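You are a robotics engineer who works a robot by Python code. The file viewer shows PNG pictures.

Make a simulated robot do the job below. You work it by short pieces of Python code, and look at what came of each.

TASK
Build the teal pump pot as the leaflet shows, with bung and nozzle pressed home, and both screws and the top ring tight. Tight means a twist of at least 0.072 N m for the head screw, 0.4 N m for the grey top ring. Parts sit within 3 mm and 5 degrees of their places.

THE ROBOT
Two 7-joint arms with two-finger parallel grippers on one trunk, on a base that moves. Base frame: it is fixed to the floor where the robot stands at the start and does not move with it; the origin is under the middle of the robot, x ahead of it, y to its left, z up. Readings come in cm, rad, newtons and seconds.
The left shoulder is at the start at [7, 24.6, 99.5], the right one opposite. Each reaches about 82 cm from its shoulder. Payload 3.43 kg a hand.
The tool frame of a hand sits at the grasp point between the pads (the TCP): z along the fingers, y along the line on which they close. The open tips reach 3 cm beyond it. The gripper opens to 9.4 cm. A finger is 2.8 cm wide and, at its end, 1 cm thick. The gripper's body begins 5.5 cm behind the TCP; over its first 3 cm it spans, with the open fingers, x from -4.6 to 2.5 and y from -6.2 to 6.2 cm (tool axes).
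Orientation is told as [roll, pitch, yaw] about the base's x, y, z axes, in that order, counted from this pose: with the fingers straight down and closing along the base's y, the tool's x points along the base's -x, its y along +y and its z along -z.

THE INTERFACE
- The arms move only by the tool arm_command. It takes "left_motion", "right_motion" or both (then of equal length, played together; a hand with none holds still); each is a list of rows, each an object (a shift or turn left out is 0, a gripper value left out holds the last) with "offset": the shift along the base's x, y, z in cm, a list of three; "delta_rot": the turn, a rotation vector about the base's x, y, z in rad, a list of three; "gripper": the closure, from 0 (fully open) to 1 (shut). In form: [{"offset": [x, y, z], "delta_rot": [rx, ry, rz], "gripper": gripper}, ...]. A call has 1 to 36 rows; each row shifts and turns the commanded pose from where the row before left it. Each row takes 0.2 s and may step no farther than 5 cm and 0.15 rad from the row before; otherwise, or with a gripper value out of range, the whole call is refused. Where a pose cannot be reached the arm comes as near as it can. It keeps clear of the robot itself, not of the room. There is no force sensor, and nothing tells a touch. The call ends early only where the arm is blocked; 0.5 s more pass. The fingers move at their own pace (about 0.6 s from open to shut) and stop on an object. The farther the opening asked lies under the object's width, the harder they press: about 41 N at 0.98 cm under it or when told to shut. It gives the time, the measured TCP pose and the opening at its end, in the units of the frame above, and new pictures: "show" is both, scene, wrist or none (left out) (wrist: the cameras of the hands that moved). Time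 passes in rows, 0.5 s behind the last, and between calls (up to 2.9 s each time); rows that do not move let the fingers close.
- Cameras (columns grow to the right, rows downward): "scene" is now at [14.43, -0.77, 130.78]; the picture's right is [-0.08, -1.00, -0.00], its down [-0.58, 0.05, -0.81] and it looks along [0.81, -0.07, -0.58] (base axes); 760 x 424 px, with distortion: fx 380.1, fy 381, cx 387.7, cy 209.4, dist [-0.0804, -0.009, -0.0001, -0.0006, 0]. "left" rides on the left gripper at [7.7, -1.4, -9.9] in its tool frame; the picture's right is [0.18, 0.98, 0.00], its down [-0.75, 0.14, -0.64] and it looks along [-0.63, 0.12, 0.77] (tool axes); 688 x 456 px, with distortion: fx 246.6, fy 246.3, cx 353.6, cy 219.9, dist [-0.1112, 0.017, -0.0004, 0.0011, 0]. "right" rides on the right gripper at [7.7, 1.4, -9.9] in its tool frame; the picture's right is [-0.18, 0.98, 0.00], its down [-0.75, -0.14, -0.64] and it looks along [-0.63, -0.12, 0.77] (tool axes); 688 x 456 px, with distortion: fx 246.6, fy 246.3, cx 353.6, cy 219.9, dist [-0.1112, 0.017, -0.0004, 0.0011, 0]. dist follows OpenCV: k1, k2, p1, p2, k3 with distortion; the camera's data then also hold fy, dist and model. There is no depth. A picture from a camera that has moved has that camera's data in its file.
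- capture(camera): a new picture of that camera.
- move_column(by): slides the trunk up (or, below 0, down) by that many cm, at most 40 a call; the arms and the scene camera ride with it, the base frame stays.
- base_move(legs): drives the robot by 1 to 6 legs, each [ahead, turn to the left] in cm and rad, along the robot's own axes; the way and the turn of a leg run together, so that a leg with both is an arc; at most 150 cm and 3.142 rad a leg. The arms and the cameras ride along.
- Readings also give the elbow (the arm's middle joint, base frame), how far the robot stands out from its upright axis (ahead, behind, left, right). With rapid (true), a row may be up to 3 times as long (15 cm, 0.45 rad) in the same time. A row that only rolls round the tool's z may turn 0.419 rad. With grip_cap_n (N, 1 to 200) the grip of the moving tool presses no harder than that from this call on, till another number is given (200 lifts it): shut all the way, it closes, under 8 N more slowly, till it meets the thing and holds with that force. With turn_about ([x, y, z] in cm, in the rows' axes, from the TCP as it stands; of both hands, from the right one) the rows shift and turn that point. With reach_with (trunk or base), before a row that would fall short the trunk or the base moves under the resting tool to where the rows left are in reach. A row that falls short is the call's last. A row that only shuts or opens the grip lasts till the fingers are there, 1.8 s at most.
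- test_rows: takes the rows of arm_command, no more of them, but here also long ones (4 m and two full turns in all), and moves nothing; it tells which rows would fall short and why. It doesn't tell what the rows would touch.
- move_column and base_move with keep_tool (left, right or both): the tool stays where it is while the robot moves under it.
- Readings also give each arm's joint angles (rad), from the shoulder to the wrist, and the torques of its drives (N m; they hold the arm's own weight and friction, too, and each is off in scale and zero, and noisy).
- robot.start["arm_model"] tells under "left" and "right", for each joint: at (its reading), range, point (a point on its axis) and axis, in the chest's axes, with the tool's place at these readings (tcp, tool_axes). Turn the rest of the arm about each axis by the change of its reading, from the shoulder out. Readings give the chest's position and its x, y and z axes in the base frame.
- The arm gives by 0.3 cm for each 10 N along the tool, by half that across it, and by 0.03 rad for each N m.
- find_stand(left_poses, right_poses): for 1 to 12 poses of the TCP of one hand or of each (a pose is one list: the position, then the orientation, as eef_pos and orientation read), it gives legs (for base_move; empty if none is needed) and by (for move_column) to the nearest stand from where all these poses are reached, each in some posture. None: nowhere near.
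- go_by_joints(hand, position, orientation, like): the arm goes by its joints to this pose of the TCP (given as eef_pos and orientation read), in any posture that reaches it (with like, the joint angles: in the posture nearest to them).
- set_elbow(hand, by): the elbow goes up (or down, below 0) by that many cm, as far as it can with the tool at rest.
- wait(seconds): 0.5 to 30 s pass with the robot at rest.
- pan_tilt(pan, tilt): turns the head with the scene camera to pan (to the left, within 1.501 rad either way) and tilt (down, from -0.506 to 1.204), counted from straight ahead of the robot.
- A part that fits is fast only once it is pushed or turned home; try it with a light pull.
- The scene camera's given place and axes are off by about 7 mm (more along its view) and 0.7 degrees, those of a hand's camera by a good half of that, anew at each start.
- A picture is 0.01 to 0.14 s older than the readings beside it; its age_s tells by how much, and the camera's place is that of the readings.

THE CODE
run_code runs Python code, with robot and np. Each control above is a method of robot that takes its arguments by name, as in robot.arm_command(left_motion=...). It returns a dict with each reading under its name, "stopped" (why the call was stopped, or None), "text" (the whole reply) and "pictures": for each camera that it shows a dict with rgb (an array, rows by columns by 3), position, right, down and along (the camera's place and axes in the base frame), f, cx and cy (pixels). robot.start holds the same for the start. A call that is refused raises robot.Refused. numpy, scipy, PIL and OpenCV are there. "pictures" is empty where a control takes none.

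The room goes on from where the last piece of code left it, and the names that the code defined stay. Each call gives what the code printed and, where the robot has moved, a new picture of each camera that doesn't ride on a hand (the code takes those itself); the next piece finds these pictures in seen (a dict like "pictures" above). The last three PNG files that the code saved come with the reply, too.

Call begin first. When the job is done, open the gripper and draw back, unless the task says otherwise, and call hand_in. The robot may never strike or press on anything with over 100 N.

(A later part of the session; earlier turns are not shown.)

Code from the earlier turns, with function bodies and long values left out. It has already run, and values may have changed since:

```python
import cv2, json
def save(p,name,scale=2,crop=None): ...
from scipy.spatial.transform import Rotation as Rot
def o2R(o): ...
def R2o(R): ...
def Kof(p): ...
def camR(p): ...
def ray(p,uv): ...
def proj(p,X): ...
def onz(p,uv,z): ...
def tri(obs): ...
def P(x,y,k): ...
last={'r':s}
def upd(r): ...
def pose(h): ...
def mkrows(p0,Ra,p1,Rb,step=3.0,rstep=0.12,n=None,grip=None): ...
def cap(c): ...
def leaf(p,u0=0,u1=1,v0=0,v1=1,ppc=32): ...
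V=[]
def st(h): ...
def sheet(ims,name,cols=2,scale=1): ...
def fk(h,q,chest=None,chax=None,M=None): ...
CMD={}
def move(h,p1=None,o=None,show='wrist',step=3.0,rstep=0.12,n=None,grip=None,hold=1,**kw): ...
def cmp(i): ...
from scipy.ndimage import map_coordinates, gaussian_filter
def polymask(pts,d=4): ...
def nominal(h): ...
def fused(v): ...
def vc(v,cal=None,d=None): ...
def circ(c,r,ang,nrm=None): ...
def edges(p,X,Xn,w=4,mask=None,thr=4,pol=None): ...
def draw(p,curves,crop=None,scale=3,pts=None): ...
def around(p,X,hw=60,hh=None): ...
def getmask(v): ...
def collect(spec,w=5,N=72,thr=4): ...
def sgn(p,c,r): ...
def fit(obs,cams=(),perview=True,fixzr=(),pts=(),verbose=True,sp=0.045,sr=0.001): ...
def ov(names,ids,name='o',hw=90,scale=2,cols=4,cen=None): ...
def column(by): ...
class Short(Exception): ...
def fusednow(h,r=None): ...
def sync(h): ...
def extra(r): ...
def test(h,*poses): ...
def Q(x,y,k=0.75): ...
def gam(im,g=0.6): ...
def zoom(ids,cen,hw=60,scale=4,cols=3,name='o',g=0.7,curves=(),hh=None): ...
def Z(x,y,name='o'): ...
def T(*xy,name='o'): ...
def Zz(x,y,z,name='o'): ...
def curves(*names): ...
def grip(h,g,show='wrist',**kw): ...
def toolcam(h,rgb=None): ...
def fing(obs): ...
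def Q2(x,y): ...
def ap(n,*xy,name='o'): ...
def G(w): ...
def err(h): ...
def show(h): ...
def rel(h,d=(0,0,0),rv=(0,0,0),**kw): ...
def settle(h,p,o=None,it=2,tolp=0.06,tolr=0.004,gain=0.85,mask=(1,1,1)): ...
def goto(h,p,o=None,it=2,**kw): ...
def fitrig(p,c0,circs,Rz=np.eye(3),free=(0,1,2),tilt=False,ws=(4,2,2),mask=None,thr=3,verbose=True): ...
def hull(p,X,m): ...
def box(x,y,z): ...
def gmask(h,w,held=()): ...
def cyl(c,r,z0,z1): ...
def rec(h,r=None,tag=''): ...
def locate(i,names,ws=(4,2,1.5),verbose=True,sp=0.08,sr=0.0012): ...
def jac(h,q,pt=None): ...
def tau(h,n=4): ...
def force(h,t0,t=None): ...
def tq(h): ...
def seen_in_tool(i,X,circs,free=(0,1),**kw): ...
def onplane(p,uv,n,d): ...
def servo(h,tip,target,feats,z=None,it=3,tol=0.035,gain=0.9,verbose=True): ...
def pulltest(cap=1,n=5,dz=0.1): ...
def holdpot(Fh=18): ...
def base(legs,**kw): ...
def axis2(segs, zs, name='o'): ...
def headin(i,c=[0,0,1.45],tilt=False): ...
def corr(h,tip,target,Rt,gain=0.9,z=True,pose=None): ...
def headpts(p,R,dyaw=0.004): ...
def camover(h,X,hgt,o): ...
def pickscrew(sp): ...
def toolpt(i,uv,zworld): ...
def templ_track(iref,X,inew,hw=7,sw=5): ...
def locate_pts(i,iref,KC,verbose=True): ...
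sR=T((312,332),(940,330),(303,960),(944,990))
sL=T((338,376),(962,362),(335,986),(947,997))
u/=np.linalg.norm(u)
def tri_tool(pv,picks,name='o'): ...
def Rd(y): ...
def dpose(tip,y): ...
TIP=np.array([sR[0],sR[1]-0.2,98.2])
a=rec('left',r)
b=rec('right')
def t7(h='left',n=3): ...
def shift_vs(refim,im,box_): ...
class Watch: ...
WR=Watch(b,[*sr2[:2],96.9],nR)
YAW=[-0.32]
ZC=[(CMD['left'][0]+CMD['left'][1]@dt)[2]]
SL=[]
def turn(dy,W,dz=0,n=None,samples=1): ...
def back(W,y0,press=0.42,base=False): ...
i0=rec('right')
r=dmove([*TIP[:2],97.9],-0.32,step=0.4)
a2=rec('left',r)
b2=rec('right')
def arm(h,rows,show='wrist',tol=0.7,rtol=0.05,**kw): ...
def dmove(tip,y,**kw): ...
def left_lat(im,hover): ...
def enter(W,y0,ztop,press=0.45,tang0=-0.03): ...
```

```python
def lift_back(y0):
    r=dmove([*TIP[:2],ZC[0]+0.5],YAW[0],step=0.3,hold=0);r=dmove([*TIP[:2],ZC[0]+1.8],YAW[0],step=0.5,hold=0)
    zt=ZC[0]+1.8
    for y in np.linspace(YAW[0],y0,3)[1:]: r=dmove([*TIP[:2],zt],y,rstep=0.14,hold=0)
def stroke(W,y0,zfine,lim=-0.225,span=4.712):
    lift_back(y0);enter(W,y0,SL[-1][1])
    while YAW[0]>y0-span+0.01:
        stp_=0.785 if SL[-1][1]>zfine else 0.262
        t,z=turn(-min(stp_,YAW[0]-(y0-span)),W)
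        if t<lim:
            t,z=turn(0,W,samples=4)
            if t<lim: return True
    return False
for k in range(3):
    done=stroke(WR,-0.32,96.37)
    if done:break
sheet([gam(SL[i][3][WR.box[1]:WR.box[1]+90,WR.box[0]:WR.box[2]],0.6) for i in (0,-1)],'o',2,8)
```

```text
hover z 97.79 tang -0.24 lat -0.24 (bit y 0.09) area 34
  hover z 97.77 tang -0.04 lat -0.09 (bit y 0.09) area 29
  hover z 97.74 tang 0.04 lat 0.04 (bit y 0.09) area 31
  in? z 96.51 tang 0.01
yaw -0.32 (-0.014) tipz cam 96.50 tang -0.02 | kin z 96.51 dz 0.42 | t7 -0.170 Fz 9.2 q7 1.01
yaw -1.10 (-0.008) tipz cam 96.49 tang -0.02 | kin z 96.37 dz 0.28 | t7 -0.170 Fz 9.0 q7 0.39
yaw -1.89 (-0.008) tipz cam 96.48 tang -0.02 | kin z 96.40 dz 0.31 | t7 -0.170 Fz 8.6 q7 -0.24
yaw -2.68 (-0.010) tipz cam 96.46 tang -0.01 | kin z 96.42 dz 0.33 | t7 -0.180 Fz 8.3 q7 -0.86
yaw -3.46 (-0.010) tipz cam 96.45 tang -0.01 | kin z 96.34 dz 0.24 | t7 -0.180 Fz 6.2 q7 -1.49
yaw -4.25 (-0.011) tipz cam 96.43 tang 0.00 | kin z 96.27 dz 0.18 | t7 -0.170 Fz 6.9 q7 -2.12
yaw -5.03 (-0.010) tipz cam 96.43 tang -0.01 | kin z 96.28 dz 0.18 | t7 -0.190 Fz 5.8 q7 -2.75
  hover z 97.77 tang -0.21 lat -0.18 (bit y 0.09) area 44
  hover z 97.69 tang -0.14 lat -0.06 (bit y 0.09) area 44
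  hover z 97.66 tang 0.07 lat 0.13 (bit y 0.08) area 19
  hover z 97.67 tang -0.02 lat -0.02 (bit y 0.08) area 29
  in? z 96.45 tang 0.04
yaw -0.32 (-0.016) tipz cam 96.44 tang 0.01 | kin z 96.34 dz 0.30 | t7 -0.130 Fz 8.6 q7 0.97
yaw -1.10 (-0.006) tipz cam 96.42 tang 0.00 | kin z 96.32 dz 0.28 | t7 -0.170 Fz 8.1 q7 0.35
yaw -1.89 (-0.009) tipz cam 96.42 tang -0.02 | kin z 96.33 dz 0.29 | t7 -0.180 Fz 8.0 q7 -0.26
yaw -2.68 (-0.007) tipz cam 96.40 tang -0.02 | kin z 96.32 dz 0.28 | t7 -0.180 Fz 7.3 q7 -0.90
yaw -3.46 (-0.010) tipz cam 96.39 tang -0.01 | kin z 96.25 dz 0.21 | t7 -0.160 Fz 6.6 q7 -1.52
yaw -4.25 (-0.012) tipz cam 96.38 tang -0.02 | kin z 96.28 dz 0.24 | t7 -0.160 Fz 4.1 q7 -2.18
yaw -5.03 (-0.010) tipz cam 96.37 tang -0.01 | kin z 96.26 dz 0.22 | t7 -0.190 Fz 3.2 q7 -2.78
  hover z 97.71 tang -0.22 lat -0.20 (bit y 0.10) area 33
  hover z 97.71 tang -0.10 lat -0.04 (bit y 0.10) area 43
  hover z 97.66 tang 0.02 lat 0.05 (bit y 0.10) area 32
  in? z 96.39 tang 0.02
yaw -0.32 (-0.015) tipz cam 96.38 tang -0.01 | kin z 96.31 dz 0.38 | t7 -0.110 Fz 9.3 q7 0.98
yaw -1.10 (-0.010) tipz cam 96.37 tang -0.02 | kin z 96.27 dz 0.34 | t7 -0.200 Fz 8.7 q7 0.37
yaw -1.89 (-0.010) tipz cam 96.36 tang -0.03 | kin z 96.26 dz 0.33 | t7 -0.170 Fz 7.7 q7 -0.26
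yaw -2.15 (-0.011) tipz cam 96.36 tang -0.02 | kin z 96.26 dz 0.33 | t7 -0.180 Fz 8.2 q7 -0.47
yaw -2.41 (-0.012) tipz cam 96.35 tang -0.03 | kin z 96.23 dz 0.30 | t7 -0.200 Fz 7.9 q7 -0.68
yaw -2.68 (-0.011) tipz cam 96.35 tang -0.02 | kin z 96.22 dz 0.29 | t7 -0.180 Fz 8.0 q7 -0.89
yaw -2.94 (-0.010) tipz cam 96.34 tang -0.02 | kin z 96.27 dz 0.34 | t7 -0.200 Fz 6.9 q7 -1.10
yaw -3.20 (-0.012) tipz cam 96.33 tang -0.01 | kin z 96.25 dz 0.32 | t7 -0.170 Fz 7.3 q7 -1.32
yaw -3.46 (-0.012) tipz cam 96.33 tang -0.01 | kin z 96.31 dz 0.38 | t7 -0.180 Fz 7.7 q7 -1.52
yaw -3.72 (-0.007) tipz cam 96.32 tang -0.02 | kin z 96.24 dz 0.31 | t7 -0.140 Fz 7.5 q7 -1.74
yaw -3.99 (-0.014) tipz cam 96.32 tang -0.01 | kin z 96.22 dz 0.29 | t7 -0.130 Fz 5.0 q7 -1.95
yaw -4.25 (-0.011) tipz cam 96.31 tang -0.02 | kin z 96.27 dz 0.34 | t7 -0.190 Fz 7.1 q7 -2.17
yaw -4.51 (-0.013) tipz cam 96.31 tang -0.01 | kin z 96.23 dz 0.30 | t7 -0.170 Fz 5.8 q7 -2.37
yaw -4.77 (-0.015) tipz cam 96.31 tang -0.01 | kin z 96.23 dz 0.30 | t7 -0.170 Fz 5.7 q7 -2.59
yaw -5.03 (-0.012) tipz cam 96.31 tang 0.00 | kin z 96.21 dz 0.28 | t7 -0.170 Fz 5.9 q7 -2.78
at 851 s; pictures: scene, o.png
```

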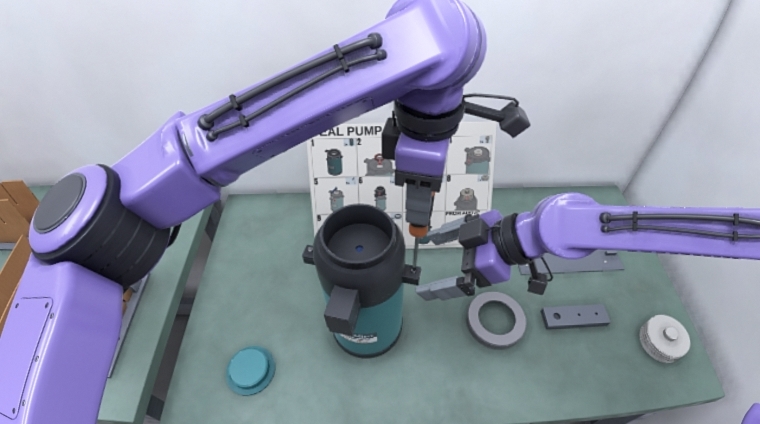

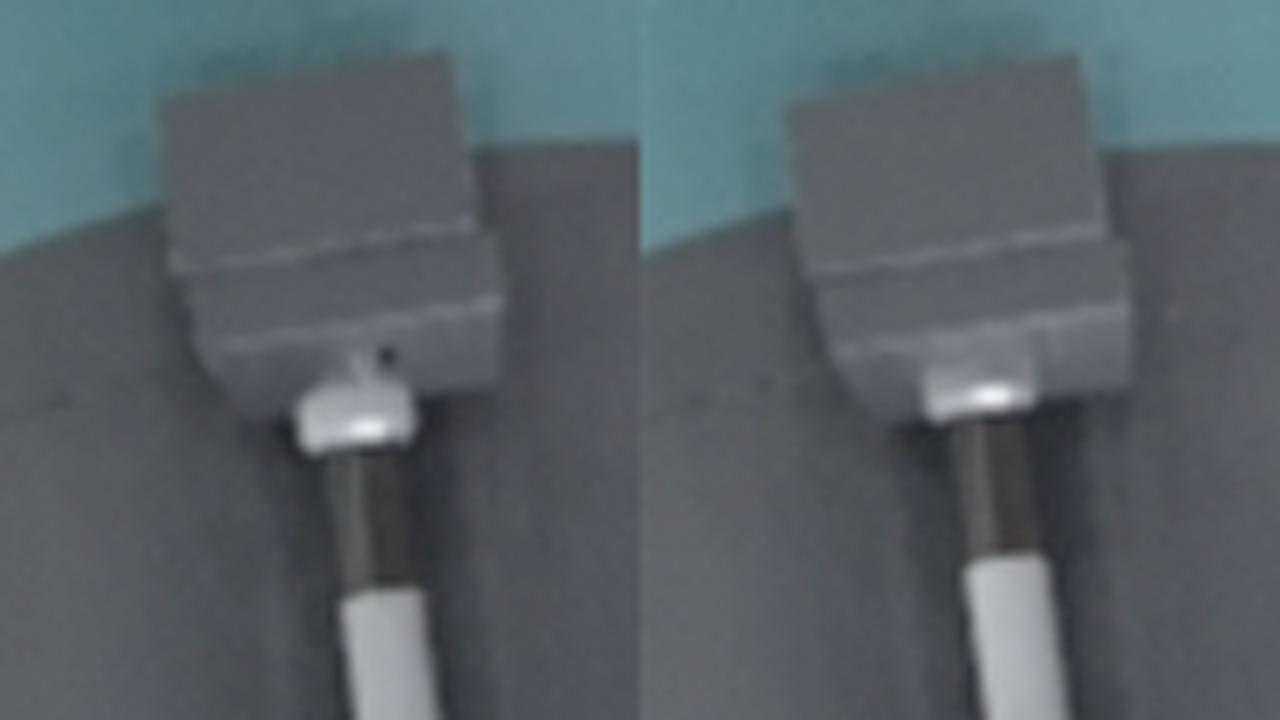

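```python
def enter(W,y0,ztop,press=0.6,tang0=-0.02):
    t=np.array([-W.n[1],W.n[0]]);zh=ztop+1.3;ent=getattr(W,'ent',np.zeros(2)).copy()
    for k in range(5):
        r=dmove([*(TIP[:2]+ent),zh],y0,step=0.3);z,tg=W.meas(cap('right')['rgb']);lat,yb,su,ar=left_lat(r['pictures']['left']['rgb'],z-ztop-0.33)
        yt=o2R([0,0,y0])[:2,1];d=(tg-tang0)*t+lat*yt
        print('  hover z %.2f tang %.2f lat %.2f (bit y %.2f) area %d'%(z,tg-tang0,lat,yb,ar))
        if np.abs([tg-tang0,lat]).max()<0.07:break
        ent-=d*0.75
    off=zh-z;W.ent=ent
    r=dmove([*(TIP[:2]+ent),ztop+off-0.1],y0,step=0.25);z,tg=W.meas(cap('right')['rgb'])
    print('  in? z %.2f tang %.2f'%(z,tg-tang0))
    if z>ztop+0.2: raise Short('not in the recess')
    YAW[0]=y0;ZC[0]=ztop+off-press
    return turn(0,W)
WR.ent=np.array([-0.14,0.22])
done=stroke(WR,-0.32,97);print(done)
```

```text
hover z 97.54 tang -0.01 lat -0.02 (bit y 0.08) area 21
  in? z 96.36 tang 0.01
yaw -0.32 (-0.014) tipz cam 96.32 tang -0.01 | kin z 96.22 dz 0.44 | t7 -0.140 Fz 11.6 q7 0.97
yaw -0.58 (-0.013) tipz cam 96.31 tang -0.02 | kin z 96.25 dz 0.47 | t7 -0.160 Fz 12.1 q7 0.76
yaw -0.84 (-0.010) tipz cam 96.31 tang -0.02 | kin z 96.24 dz 0.46 | t7 -0.180 Fz 10.9 q7 0.56
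yaw -1.11 (-0.013) tipz cam 96.30 tang -0.02 | kin z 96.19 dz 0.41 | t7 -0.160 Fz 10.5 q7 0.34
yaw -1.37 (-0.012) tipz cam 96.31 tang -0.03 | kin z 96.20 dz 0.42 | t7 -0.150 Fz 11.4 q7 0.13
yaw -1.63 (-0.012) tipz cam 96.30 tang -0.02 | kin z 96.16 dz 0.38 | t7 -0.180 Fz 10.0 q7 -0.07
yaw -1.89 (-0.014) tipz cam 96.30 tang -0.03 | kin z 96.15 dz 0.37 | t7 -0.190 Fz 10.8 q7 -0.28
yaw -2.15 (-0.013) tipz cam 96.29 tang -0.02 | kin z 96.19 dz 0.41 | t7 -0.160 Fz 9.5 q7 -0.48
yaw -2.42 (-0.015) tipz cam 96.28 tang -0.03 | kin z 96.20 dz 0.41 | t7 -0.180 Fz 9.8 q7 -0.70
yaw -2.68 (-0.010) tipz cam 96.27 tang -0.02 | kin z 96.17 dz 0.39 | t7 -0.190 Fz 9.4 q7 -0.90
yaw -2.94 (-0.016) tipz cam 96.27 tang -0.02 | kin z 96.25 dz 0.47 | t7 -0.190 Fz 9.6 q7 -1.12
yaw -3.20 (-0.014) tipz cam 96.27 tang -0.02 | kin z 96.26 dz 0.48 | t7 -0.200 Fz 8.3 q7 -1.32
yaw -3.46 (-0.015) tipz cam 96.26 tang -0.01 | kin z 96.24 dz 0.46 | t7 -0.190 Fz 8.5 q7 -1.55
yaw -3.73 (-0.012) tipz cam 96.26 tang -0.02 | kin z 96.16 dz 0.38 | t7 -0.220 Fz 8.4 q7 -1.75
yaw -3.99 (-0.011) tipz cam 96.26 tang -0.02 | kin z 96.18 dz 0.40 | t7 -0.230 Fz 9.0 q7 -1.97
yaw -3.99 (-0.013) tipz cam 96.26 tang -0.01 | kin z 96.20 dz 0.42 | t7 -0.160 Fz 8.1 q7 -1.97
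yaw -4.25 (-0.012) tipz cam 96.26 tang -0.01 | kin z 96.17 dz 0.39 | t7 -0.280 Fz 8.6 q7 -2.18
yaw -4.25 (-0.016) tipz cam 96.26 tang -0.01 | kin z 96.16 dz 0.38 | t7 -0.195 Fz 7.9 q7 -2.18
yaw -4.51 (-0.011) tipz cam 96.26 tang 0.01 | kin z 96.13 dz 0.35 | t7 -0.290 Fz 7.8 q7 -2.39
yaw -4.51 (-0.014) tipz cam 96.26 tang 0.00 | kin z 96.13 dz 0.35 | t7 -0.193 Fz 8.0 q7 -2.39
yaw -4.77 (-0.006) tipz cam 96.26 tang 0.01 | kin z 96.18 dz 0.39 | t7 -0.320 Fz 7.0 q7 -2.61
yaw -4.77 (-0.009) tipz cam 96.25 tang 0.01 | kin z 96.17 dz 0.39 | t7 -0.242 Fz 7.8 q7 -2.61
True
at 885 s; pictures: scene
```

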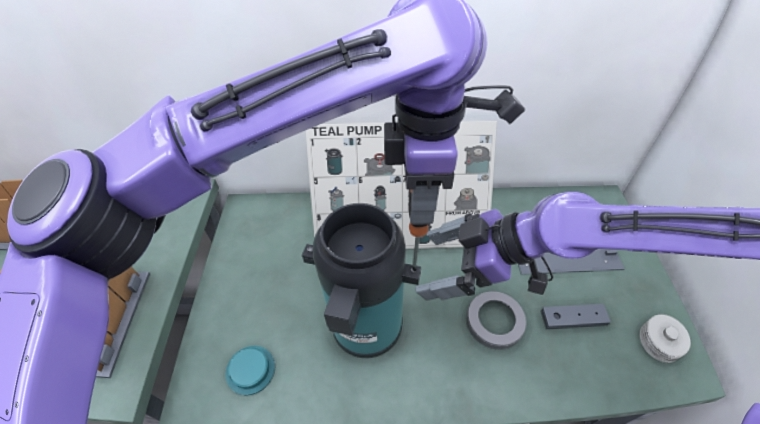

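```python
import inspect
ts=[upd(robot.wait(seconds=0.5))['left_joint torques'][6] for _ in range(6)];print('loaded',np.round(ts,2),np.mean(ts))
dmove([*TIP[:2],ZC[0]+0.5],YAW[0],step=0.3,hold=0);dmove([*TIP[:2],ZC[0]+1.8],YAW[0],step=0.5,hold=1)
ts=[upd(robot.wait(seconds=0.5))['left_joint torques'][6] for _ in range(6)];print('lifted',np.round(ts,2),np.mean(ts))
im=cap('right')['rgb'];print(WR.meas(im))
from PIL import Image
Image.fromarray(im).save('r.png')
print(robot.start['arm_model']['left'].keys() if hasattr(robot.start['arm_model']['left'],'keys') else '')
st('left');st('right')
```

```text
loaded [-0.18 -0.16 -0.18 -0.16 -0.14 -0.16] -0.16333333333333336
lifted [-0.15 -0.16 -0.12 -0.15 -0.14 -0.14] -0.14333333333333334
(np.float64(97.55000000000092), np.float64(-0.34999999999999964))
dict_keys(['at', 'range', 'point', 'axis', 'slides', 'tcp', 'tool_axes'])
left [67.54, -8.27, 115.45] [-0.011, 0.002, 1.495] w 2.99 q [1.785, 0.024, 1.784, 1.333, -0.576, -2.302, -2.597] t 892.9 []
right [67.07, -12.54, 99.2] [-0.006, -0.847, 1.247] w 9.34 q [2.267, 1.051, 0.586, 2.201, -0.747, -0.389, -0.717] t 892.9 []
at 893 s; pictures: scene, r.png
```

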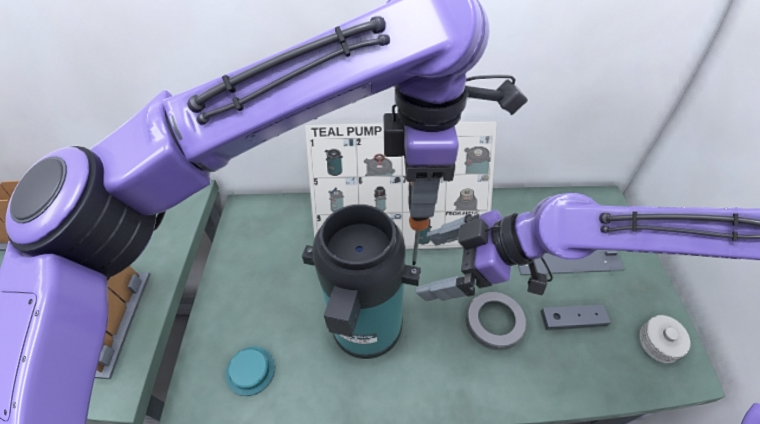

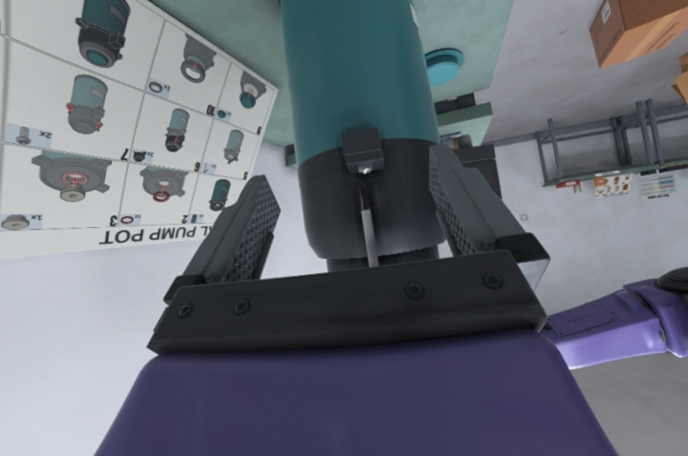

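```python
move('right',[65.5,-17.5,102],step=2.5)
dmove([*TIP[:2],103],YAW[0],step=2,hold=0)
dmove([*TIP[:2],108],-2.5,rstep=0.14,hold=0)
dmove([*TIP[:2],108],-0.32,rstep=0.14,hold=0)
r=dmove([73.05,7.8,108],-0.32,step=2.5)
r=dmove([73.05,7.8,100.5],-0.32,step=2.0)
st('left');print(r['left_elbow'] if 'left_elbow' in r else [k for k in r])
print(robot.start['arm_model']['left']['range'])
Image.fromarray(r['pictures']['left']['rgb']).save('l.png')
for ps,tcp in [(-0.55,(69.5,14.5,99.3)),(0,(73.5,16.5,99.3)),(0.5,(69,16.5,99.3))]:
    test('right',([55,-15,108],[0,-0.85,0.6]),([58,5,106],[0,-0.85,0.3]),(list(tcp),[0,-0.85,ps]))
```

```text
left [72.91, 8.03, 118.18] [-0.008, 0.004, -0.341] w 2.99 q [2.597, 0.169, 0.688, 1.468, 0.021, -1.607, 0.805] t 906.3 [("left joints allow a turn about the tool's z of", [5.061, -2.618])]
[46.34, 28.05, 142.14]
[[-1.15192, 2.96706], [-0.40143, 2.56563], [-2.56563, 2.56563], [0.03491, 2.51327], [-2.86234, 2.86234], [-2.86234, 2.86234], [-3.00197, 3.00197]]
7 right hand would fall short: row 1, 2, 3, 4, 5, 6, 7 (row 1: joint 4 at its end (1 is at the shoulder); short by 1.8 cm and 0.087 rad; no clear posture reaches the last pose from here; it does with the base 10.0 cm ahead and 0.0 to the left; it does with the tool turned by [0.209, 0.087, 0.14] rad about the base axes; with reach_with the robot looks for a place from which the rows are in reach)
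6 right hand would fall short: row 1, 2, 3, 4, 5, 6 (row 1: joint 4 at its end (1 is at the shoulder); short by 1.8 cm and 0.087 rad; another posture of the arm reaches the last pose; with reach_with the robot looks for a place from which the rows are in reach)
6 right hand would fall short: row 1, 2, 3, 4, 5, 6 (row 1: joint 4 at its end (1 is at the shoulder); short by 1.8 cm and 0.087 rad; another posture of the arm reaches the last pose; with reach_with the robot looks for a place from which the rows are in reach)
at 906 s; pictures: scene, l.png
```

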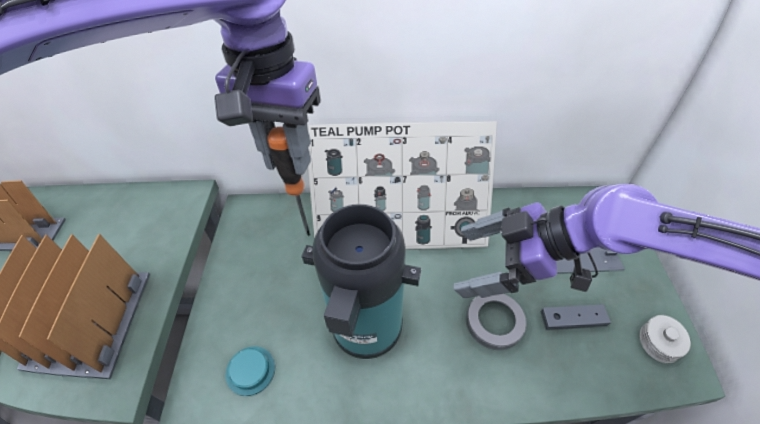

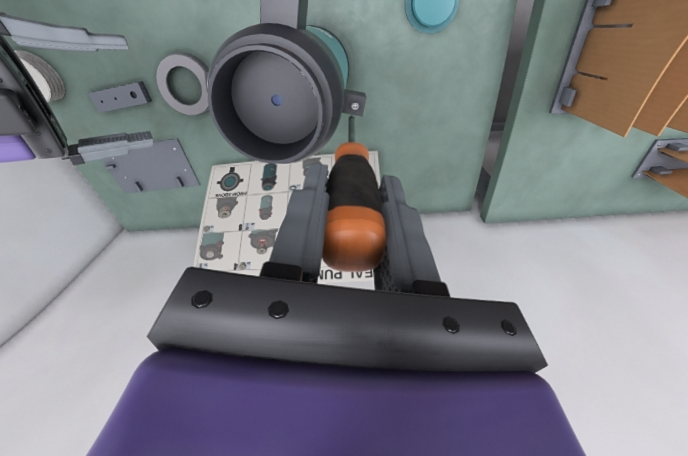

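```python
am=robot.start['arm_model']['right'];P=np.array(am['point']);print(np.round(P,1),am['tcp'])
print(np.linalg.norm(P[3]-P[1]),np.linalg.norm(P[5]-P[3]),np.linalg.norm(np.array(am['tcp'])-P[5]))
r=last['r'];print({k:r[k] for k in r if 'chest' in k or 'elbow' in k})
st('right')
for ps,tcp in [(-0.4,(70.5,14.5,99.3)),(0,(73.5,16.5,99.3)),(0.5,(69,16.5,99.3))]:
    print(robot.find_stand(right_poses=[[*tcp,0,-0.85,ps]])['text'])
test('right',([66,-17,112],[0,-0.6,1.245]),([66,-5,112],[0,-0.3,0.9]),([62,8,112],[0,-0.3,0.8]))
```

```text
[[  7.  -17.7   0. ]
 [  7.  -24.6   0. ]
 [ 10.9 -25.6   7.7]
 [ 21.4 -30.1  24.7]
 [ 28.6 -38.5  25.7]
 [ 41.6 -56.8  22. ]
 [ 41.6 -56.8  16.5]] [41.58, -56.84, 3.03]
29.10897284343781 33.5747970954405 19.000005263157167
{'left_elbow': [46.34, 28.05, 142.14], 'right_elbow': [36.59, -52.04, 123.96], 'chest position': [22.23, -0.02, 118.59], 'chest axes': [[1.0, 0.0005, -0.0004], [-0.0005, 1.0, 0.0002], [0.0004, -0.0002, 1.0]]}
right [65.45, -17.66, 101.94] [-0.006, -0.847, 1.247] w 9.34 q [2.506, 1.309, 0.443, 2.251, -0.749, -0.658, -0.668] t 906.3 [("left joints allow a turn about the tool's z of", [5.061, -2.618])]
legs: [[0.0, -1.571], [-7.5, 0.0], [0.0, 1.571]]
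by: 0.0
legs: [[7.5, 0.0]]
by: 0.0
legs: []
by: 0.0
5 every row is in reach
at 906 s; pictures: scene
```

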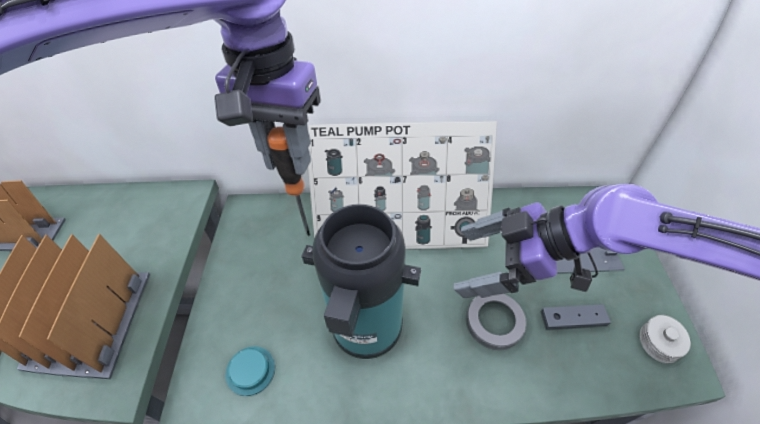

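```python
route=[([66,-17,110],[0,-0.6,1.245]),([63,-5,110],[0,-0.45,0.95]),([60,8,110],[0,-0.55,0.8]),([63,18,108],[0,-0.75,0.6])]
for ps,tcp in [(0.5,(66,19,99.3)),(0.35,(68.5,18.5,99.3)),(0.2,(70.5,17.5,99.3))]:
    test('right',*route,(list(tcp),[0,-0.85,ps]))
```

```text
7 every row is in reach
7 every row is in reach
8 every row is in reach
at 906 s; pictures: scene
```

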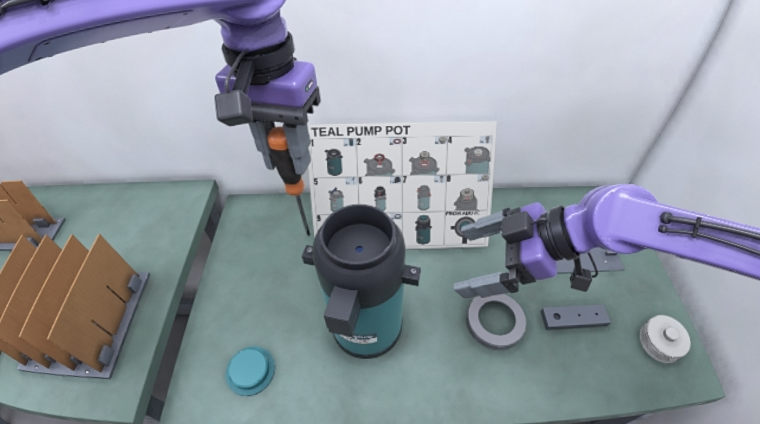

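```python
for p,o in route[:2]: r=move('right',p,o,step=3,hold=0)
r=move('right',*route[2],step=3,grip=G(4))
r=move('right',*route[3],step=3,hold=0)
r=move('right',[70.5,18,99.3],[0,-0.85,0.2],step=2.5)
st('right');iW=rec('right',r);Image.fromarray(r['pictures']['right']['rgb']).save('r.png')
```

```text
right [70.5, 18.09, 99.21] [0.003, -0.847, 0.201] w 3.99 q [1.775, -0.19, 1.227, 1.557, -1.819, -1.489, 2.225] t 915.5 [("right joints allow a turn about the tool's z of", [1.396, -5.236])]
at 916 s; pictures: scene, r.png
```

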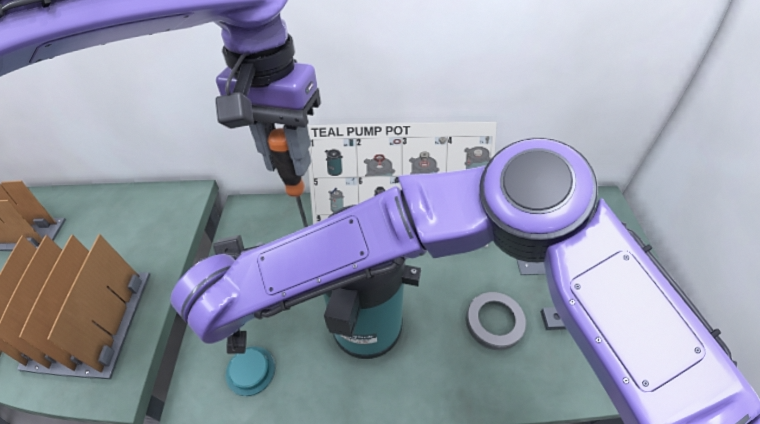

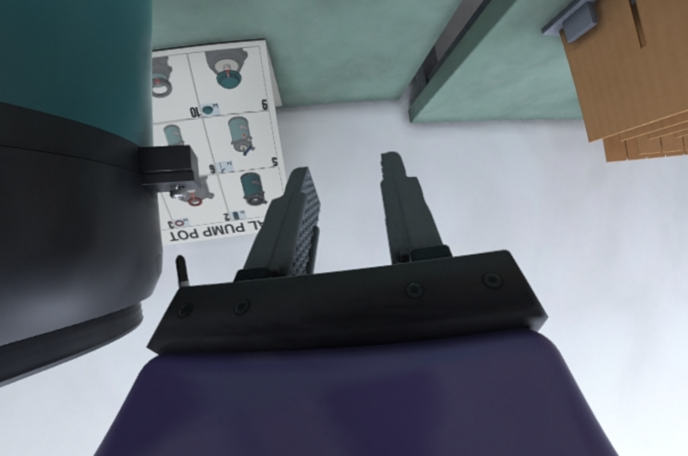

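```python
r=move('right',[70.5,17.5,98.2],[0,-1.0,0.1],step=2.5)
r=dmove([73.05,7.8,98.3],-0.32,step=1.0);iL=rec('left',r);st('left')
r=upd(robot.capture(camera='right'));iW=rec('right',r)
imr=r['pictures']['right']['rgb'];Image.fromarray(imr).save('r.png')
u=proj(vc(iW),sL);print(u,vc(iW)['position'],sL)
a=cv2.resize(imr[int(u[1])-50:int(u[1])+70,int(u[0])-60:int(u[0])+60][::-1,::-1],None,fx=6,fy=6,interpolation=cv2.INTER_CUBIC)
iml=vc(iL)['rgb'];b=cv2.resize(iml[85:145,325:385],None,fx=12,fy=12,interpolation=cv2.INTER_CUBIC)
Image.fromarray(np.hstack([a,b])).save('z.png')
print(left_lat(iml,1.2),proj(vc(iL),sL))
```

```text
left [73.07, 8.12, 115.95] [-0.008, 0.003, -0.341] w 2.99 q [2.578, 0.169, 0.672, 1.51, -0.023, -1.532, 0.784] t 917.6 [("left joints allow a turn about the tool's z of", [5.061, -2.443])]
Traceback (most recent call last):
  File "code127", line 3, in <module>
    r=upd(robot.capture(camera='right'));iW=rec('right',r)
                                            ~~~^^^^^^^^^^^
  File "code37", line 19, in rec
    i=_rec2(h,r,tag)
  File "code11", line 29, in rec
    i=_rec(h,r,tag)
  File "code9", line 8, in rec
    p['tcp']=np.array(r[h+'_eef_pos']);p['R']=o2R(r[h+'_orientation']);p['q']=np.array(r[h+'_joint angles']);p['w']=r[h+'_grip_width']
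                      ~^^^^^^^^^^^^^^
KeyError: 'right_eef_pos'
at 918 s; pictures: scene
```

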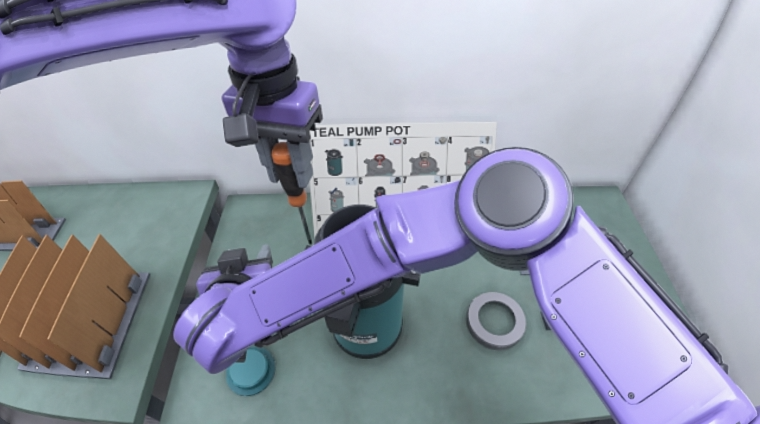

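```python
r=rel('right',n=1,hold=0);iW=rec('right',r)
imr=r['pictures']['right']['rgb'];Image.fromarray(imr).save('r.png')
u=proj(vc(iW),sL);print(u,vc(iW)['position'],sL)
a=cv2.resize(imr[int(u[1])-50:int(u[1])+70,int(u[0])-60:int(u[0])+60][::-1,::-1],None,fx=6,fy=6,interpolation=cv2.INTER_CUBIC)
iml=vc(iL)['rgb'];b=cv2.resize(iml[85:145,325:385],None,fx=12,fy=12,interpolation=cv2.INTER_CUBIC)
Image.fromarray(np.hstack([a,b])).save('z.png')
print(left_lat(iml,1.2),proj(vc(iL),sL))
```

```text
[195.949 211.148] [58.218 18.003 97.122] [72.895  8.148 96.891]
(np.float64(-0.3066055329559905), np.float64(-0.004356987460224335), array([354.225, 112.   ]), np.int32(42)) [352.766 110.815]
at 918 s; pictures: scene, r.png, z.png
```

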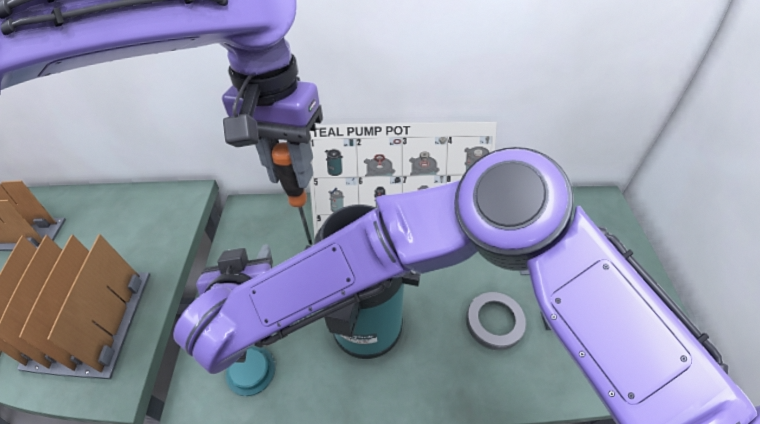

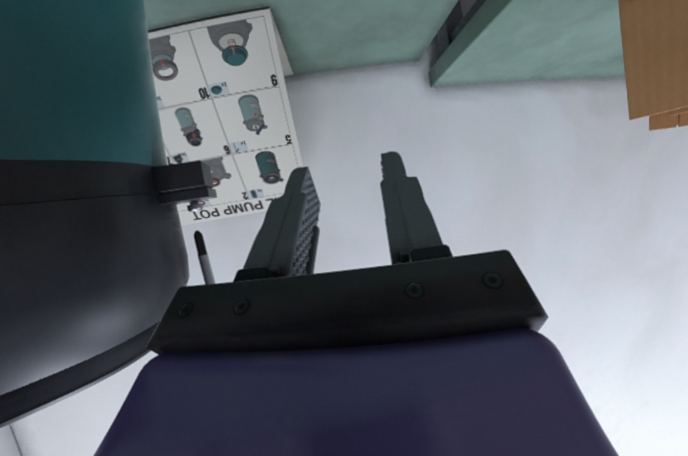

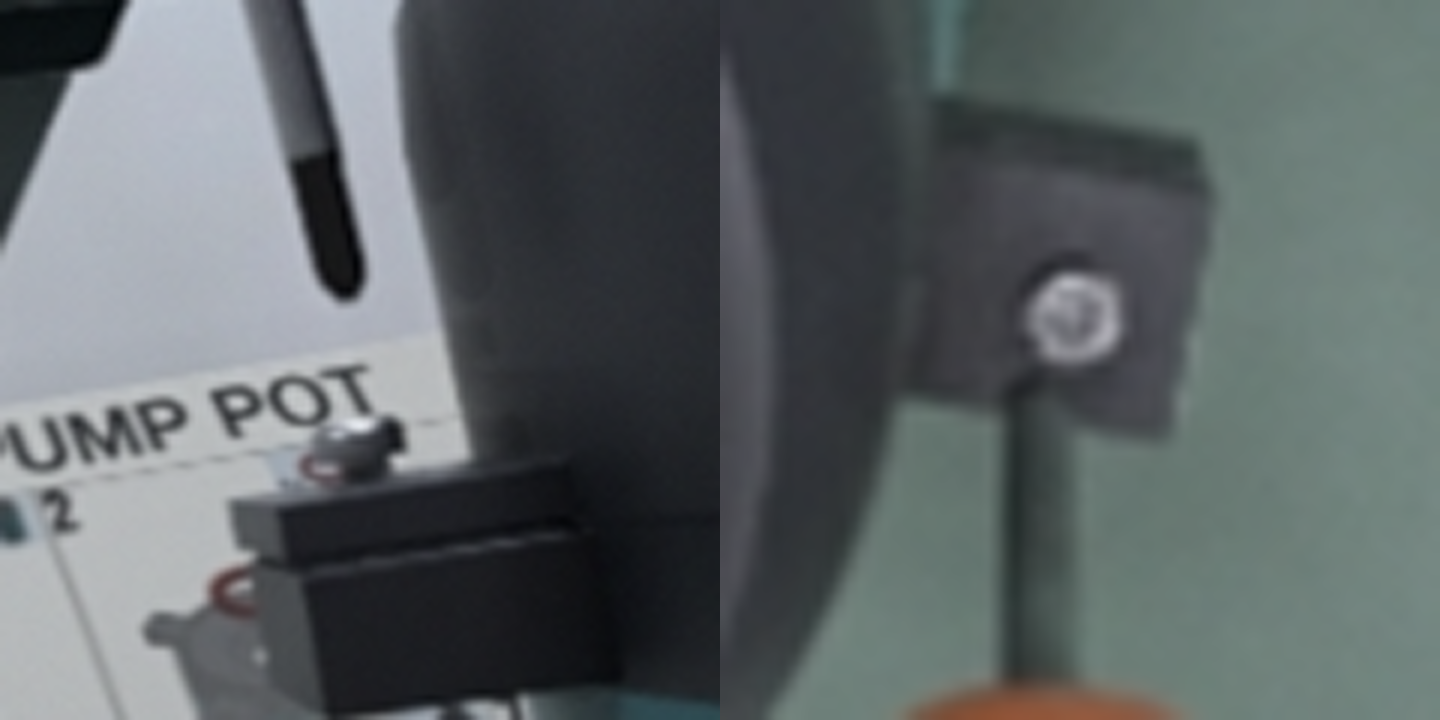

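```python
class Watch2:
    def __init__(s,i,S):
        s.p=vc(i);s.S=np.array(S,float);d=(s.S-s.p['position'])[:2];s.n=d/np.linalg.norm(d)
        u=proj(s.p,[S[0],S[1],95.0]);s.box=(int(u[0])-36,int(u[1])-22,int(u[0])-2,int(u[1])+12)
    def rect(s,im,zs,ts,sh=None):
        sh=shift_vs(s.p['rgb'],im,s.box) if sh is None else sh;t=np.array([-s.n[1],s.n[0],0])
        X=s.S*[1,1,0]+zs[:,None,None]*np.array([0,0,1.])+ts[None,:,None]*t
        u=proj(s.p,X.reshape(-1,3))+sh;s.sh=sh
        return np.stack([map_coordinates(im[...,c].astype(float),[u[:,1],u[:,0]],order=3).reshape(len(zs),len(ts)) for c in range(3)],2)
    def meas(s,im):
        zs=np.arange(97.3,100.4,0.01);ts=np.arange(-0.8,0.81,0.02);I=s.rect(im,zs,ts).mean(2)
        prof=np.sort(I,1)[:,:18].mean(1);pr=gaussian_filter(prof,4,order=1)
        sc=np.array([pr[j]*(prof[max(j-30,0):max(j-8,1)].mean()<45) for j in range(len(zs))]);j=sc.argmax()
        row=I[max(j-32,0):max(j-8,1)].mean(0);w=row<(row.min()+np.percentile(row,85))/2
        lab,n=ndi.label(w);w=lab==lab[row.argmin()]
        return zs[j]-1.5,ts[w].mean()
    def pic(s,im):
        zs=np.arange(100.5,94.5,-0.01);ts=np.arange(1.8,-1.8,-0.01);I=np.clip(s.rect(im,zs,ts),0,255).astype(np.uint8).copy()
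        I[::6,180]=[255,0,0]
        for z in range(95,101): I[int((100.5-z)*100),::6]=[0,255,0]
        return I
import scipy.ndimage as ndi
WL=Watch2(iW,sL);print(WL.n,WL.meas(imr))
Image.fromarray(np.hstack([WL.pic(imr)])).resize((720,1200)).save('z.png')
```

```text
[ 0.83  -0.557] (np.float64(98.1600000000012), np.float64(-0.1999999999999995))
at 918 s; pictures: z.png
```

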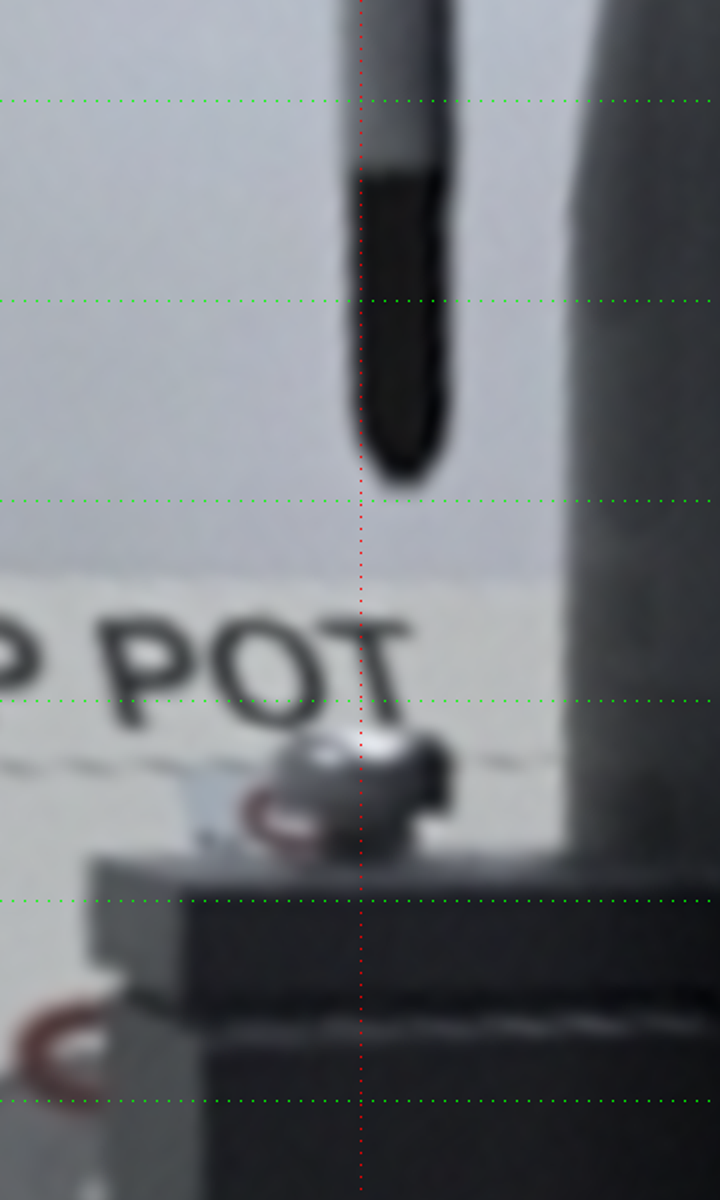

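```python
TIP=np.array([73.1,7.95,98.3])
dmove([*TIP[:2],98.8],-0.32,step=1,hold=0)
r=dmove([*TIP[:2],98.8],1.25,rstep=0.14)
def offs(W,r,y0,zs):
    t=np.array([-W.n[1],W.n[0]]);z,tg=W.meas(cap('right')['rgb']);lat,yb,su,ar=left_lat(r['pictures']['left']['rgb'],z-zs)
    yt=o2R([0,0,y0])[:2,1];d=np.linalg.solve(np.array([t,yt]),[tg+0.01,lat])
    print('  hover z %.2f tang %.2f lat %.2f (bit y %.2f) area %d d'%(z,tg,lat,yb,ar),d);return z,d
r=dmove([*TIP[:2],98.1],1.25,step=0.4);st('left');z,d=offs(WL,r,1.25,96.87)
iml=r['pictures']['left']['rgb'];b=cv2.resize(iml[85:145,325:385],None,fx=10,fy=10,interpolation=cv2.INTER_CUBIC)
Image.fromarray(np.hstack([WL.pic(cap('right')['rgb']),b])).save('z.png')
```

```text
left [73.05, 8.18, 115.94] [-0.008, 0.002, 1.232] w 2.99 q [2.752, -0.136, 0.337, 1.522, 0.4, -1.421, 2.002] t 922.4 [("left joints allow a turn about the tool's z of", [6.283, -0.873])]
  hover z 98.07 tang 0.24 lat -0.37 (bit y 0.01) area 43 d [0.4   0.032]
at 922 s; pictures: scene, z.png
```

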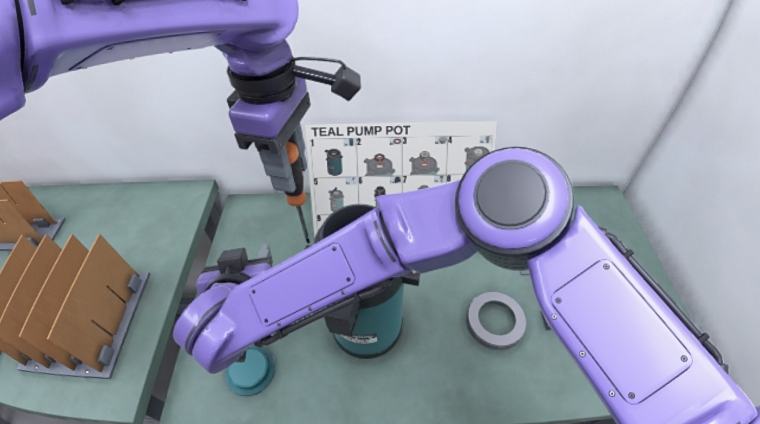

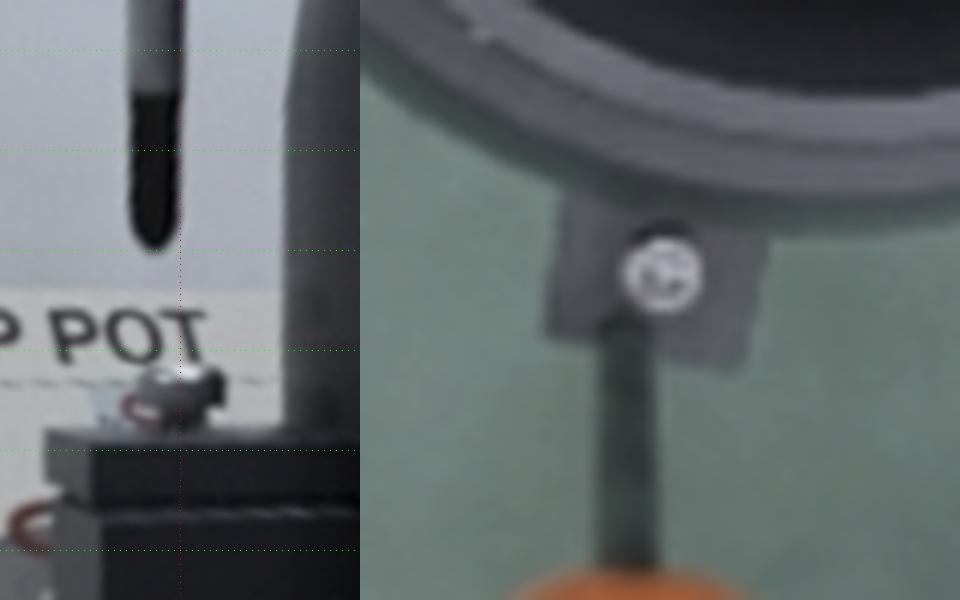

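```python
TIP[:2]=[72.9,7.95];D=[];t=np.array([-WL.n[1],WL.n[0]])
for y in [1.25,0.465,-0.32,-1.105,-1.89,-2.675,-3.46]:
    r=dmove([*TIP[:2],98.3],y,rstep=0.14,hold=0);z,tg=WL.meas(cap('right')['rgb']);lat,yb,su,ar=left_lat(r['pictures']['left']['rgb'],z-96.87)
    D.append((y,z,tg+0.01,lat,yb,tq('left')[6]));print(np.round(D[-1],3),ar,r['left_joint angles'][6])
A=[];b=[]
for y,z,tg,lat,yb,_ in D:
    R=o2R([0,0,y])[:2,:2]
    A.append(np.r_[t,t@R]);b.append(tg)
    A.append(np.r_[R[:,1],R[:,1]@R]);b.append(lat)
x,res,*_=np.linalg.lstsq(np.array(A),np.array(b),rcond=None);print(x,np.array(A)@x-b)
```

```text
[ 1.25  98.21   0.15  -0.205  0.015 -0.1  ] 39 2.004
[ 0.465 98.18   0.    -0.092  0.002 -0.17 ] 32 1.388
[-0.32  98.22  -0.12  -0.181 -0.011 -0.09 ] 42 0.782
[-1.105 98.24  -0.19  -0.262 -0.011 -0.18 ] 38 0.169
[-1.89  98.29  -0.1   -0.311 -0.004 -0.1  ] 41 -0.445
[-2.675 98.32   0.05  -0.372  0.008 -0.09 ] 42 -1.086
[-3.46  98.24   0.3   -0.386  0.008 -0.1  ] 41 -1.742
[-0.051  0.105 -0.084 -0.25 ] [ 0.056  0.037  0.009 -0.041 -0.04   0.015 -0.01   0.013  0.011 -0.02   0.059  0.004 -0.023  0.052]
at 934 s; pictures: scene
```

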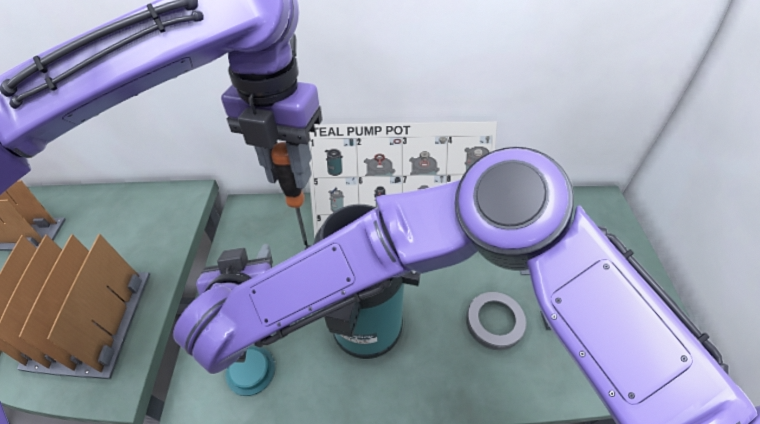

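```python
dt=np.array([-0.084,-0.03,17.95]);TIP[:2]=[72.95,7.845]
for y in (-1.1,1.25): r=dmove([*TIP[:2],98.3],y,rstep=0.14,hold=0)
def enter(W,y0,ztop,press=0.6):
    zh=ztop+1.4;ent=getattr(W,'ent',np.zeros(2)).copy()
    for k in range(5):
        r=dmove([*(TIP[:2]+ent),zh],y0,step=0.3);z,d=offs(W,r,y0,ztop+0.3)
        if np.abs(d).max()<0.07:break
        ent-=d*0.75
    off=zh-z;W.ent=ent;W.t0=tq('left')
    r=dmove([*(TIP[:2]+ent),ztop+off-0.1],y0,step=0.25);z,tg=W.meas(cap('right')['rgb'])
    print('  in? z %.2f tang %.2f'%(z,tg),'ent',ent,'off %.2f'%off)
    if z>ztop+0.2: raise Short('not in the recess')
    YAW[0]=y0;ZC[0]=ztop+off-press
    return off
SLR=[s[:3] for s in SL];SL=[]
off=enter(WL,1.25,96.6);t0=WL.t0
print(force('left',t0))
Image.fromarray(WL.pic(cap('right')['rgb'])).save('z.png')
```

```text
hover z 97.99 tang -0.08 lat -0.10 (bit y 0.00) area 36 d [ 0.065 -0.128]
  hover z 97.95 tang -0.01 lat 0.00 (bit y 0.00) area 31 d [-0.001  0.001]
  in? z 96.69 tang -0.03 ent [-0.048  0.096] off 0.05
[-1.415 -1.315  3.718  0.47  -0.425  0.031]
at 944 s; pictures: scene, z.png
```

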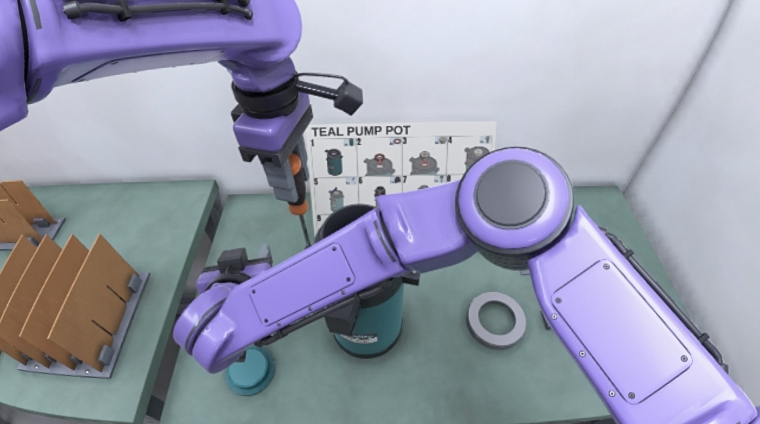

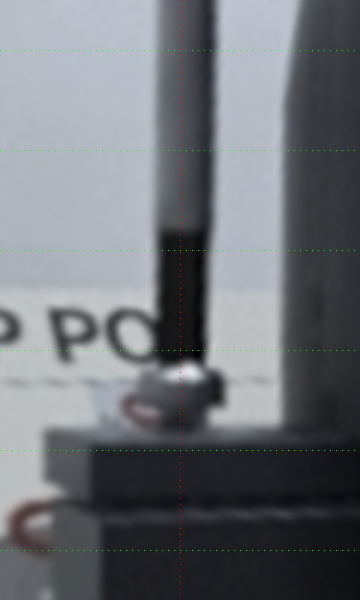

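```python
ZC[0]+=0.1
turn(0,WL)
for k in range(6): turn(-0.785,WL)
Image.fromarray(np.hstack([WL.pic(s[3]) for s in SL[::2]])).save('z.png')
```

```text
yaw 1.25 (-0.024) tipz cam 96.61 tang 0.01 | kin z 96.53 dz 0.38 | t7 -0.070 Fz 10.9 q7 1.98
yaw 0.46 (-0.020) tipz cam 96.60 tang 0.02 | kin z 96.49 dz 0.34 | t7 -0.190 Fz 11.5 q7 1.37
yaw -0.32 (-0.021) tipz cam 96.59 tang 0.03 | kin z 96.48 dz 0.33 | t7 -0.180 Fz 10.0 q7 0.76
yaw -1.10 (-0.019) tipz cam 96.58 tang 0.02 | kin z 96.44 dz 0.29 | t7 -0.180 Fz 7.6 q7 0.16
yaw -1.89 (-0.020) tipz cam 96.58 tang 0.03 | kin z 96.44 dz 0.29 | t7 -0.190 Fz 5.7 q7 -0.47
yaw -2.68 (-0.021) tipz cam 96.56 tang 0.00 | kin z 96.44 dz 0.29 | t7 -0.170 Fz 6.2 q7 -1.11
yaw -3.46 (-0.018) tipz cam 96.56 tang 0.00 | kin z 96.45 dz 0.30 | t7 -0.160 Fz 3.7 q7 -1.76
at 955 s; pictures: scene, z.png
```

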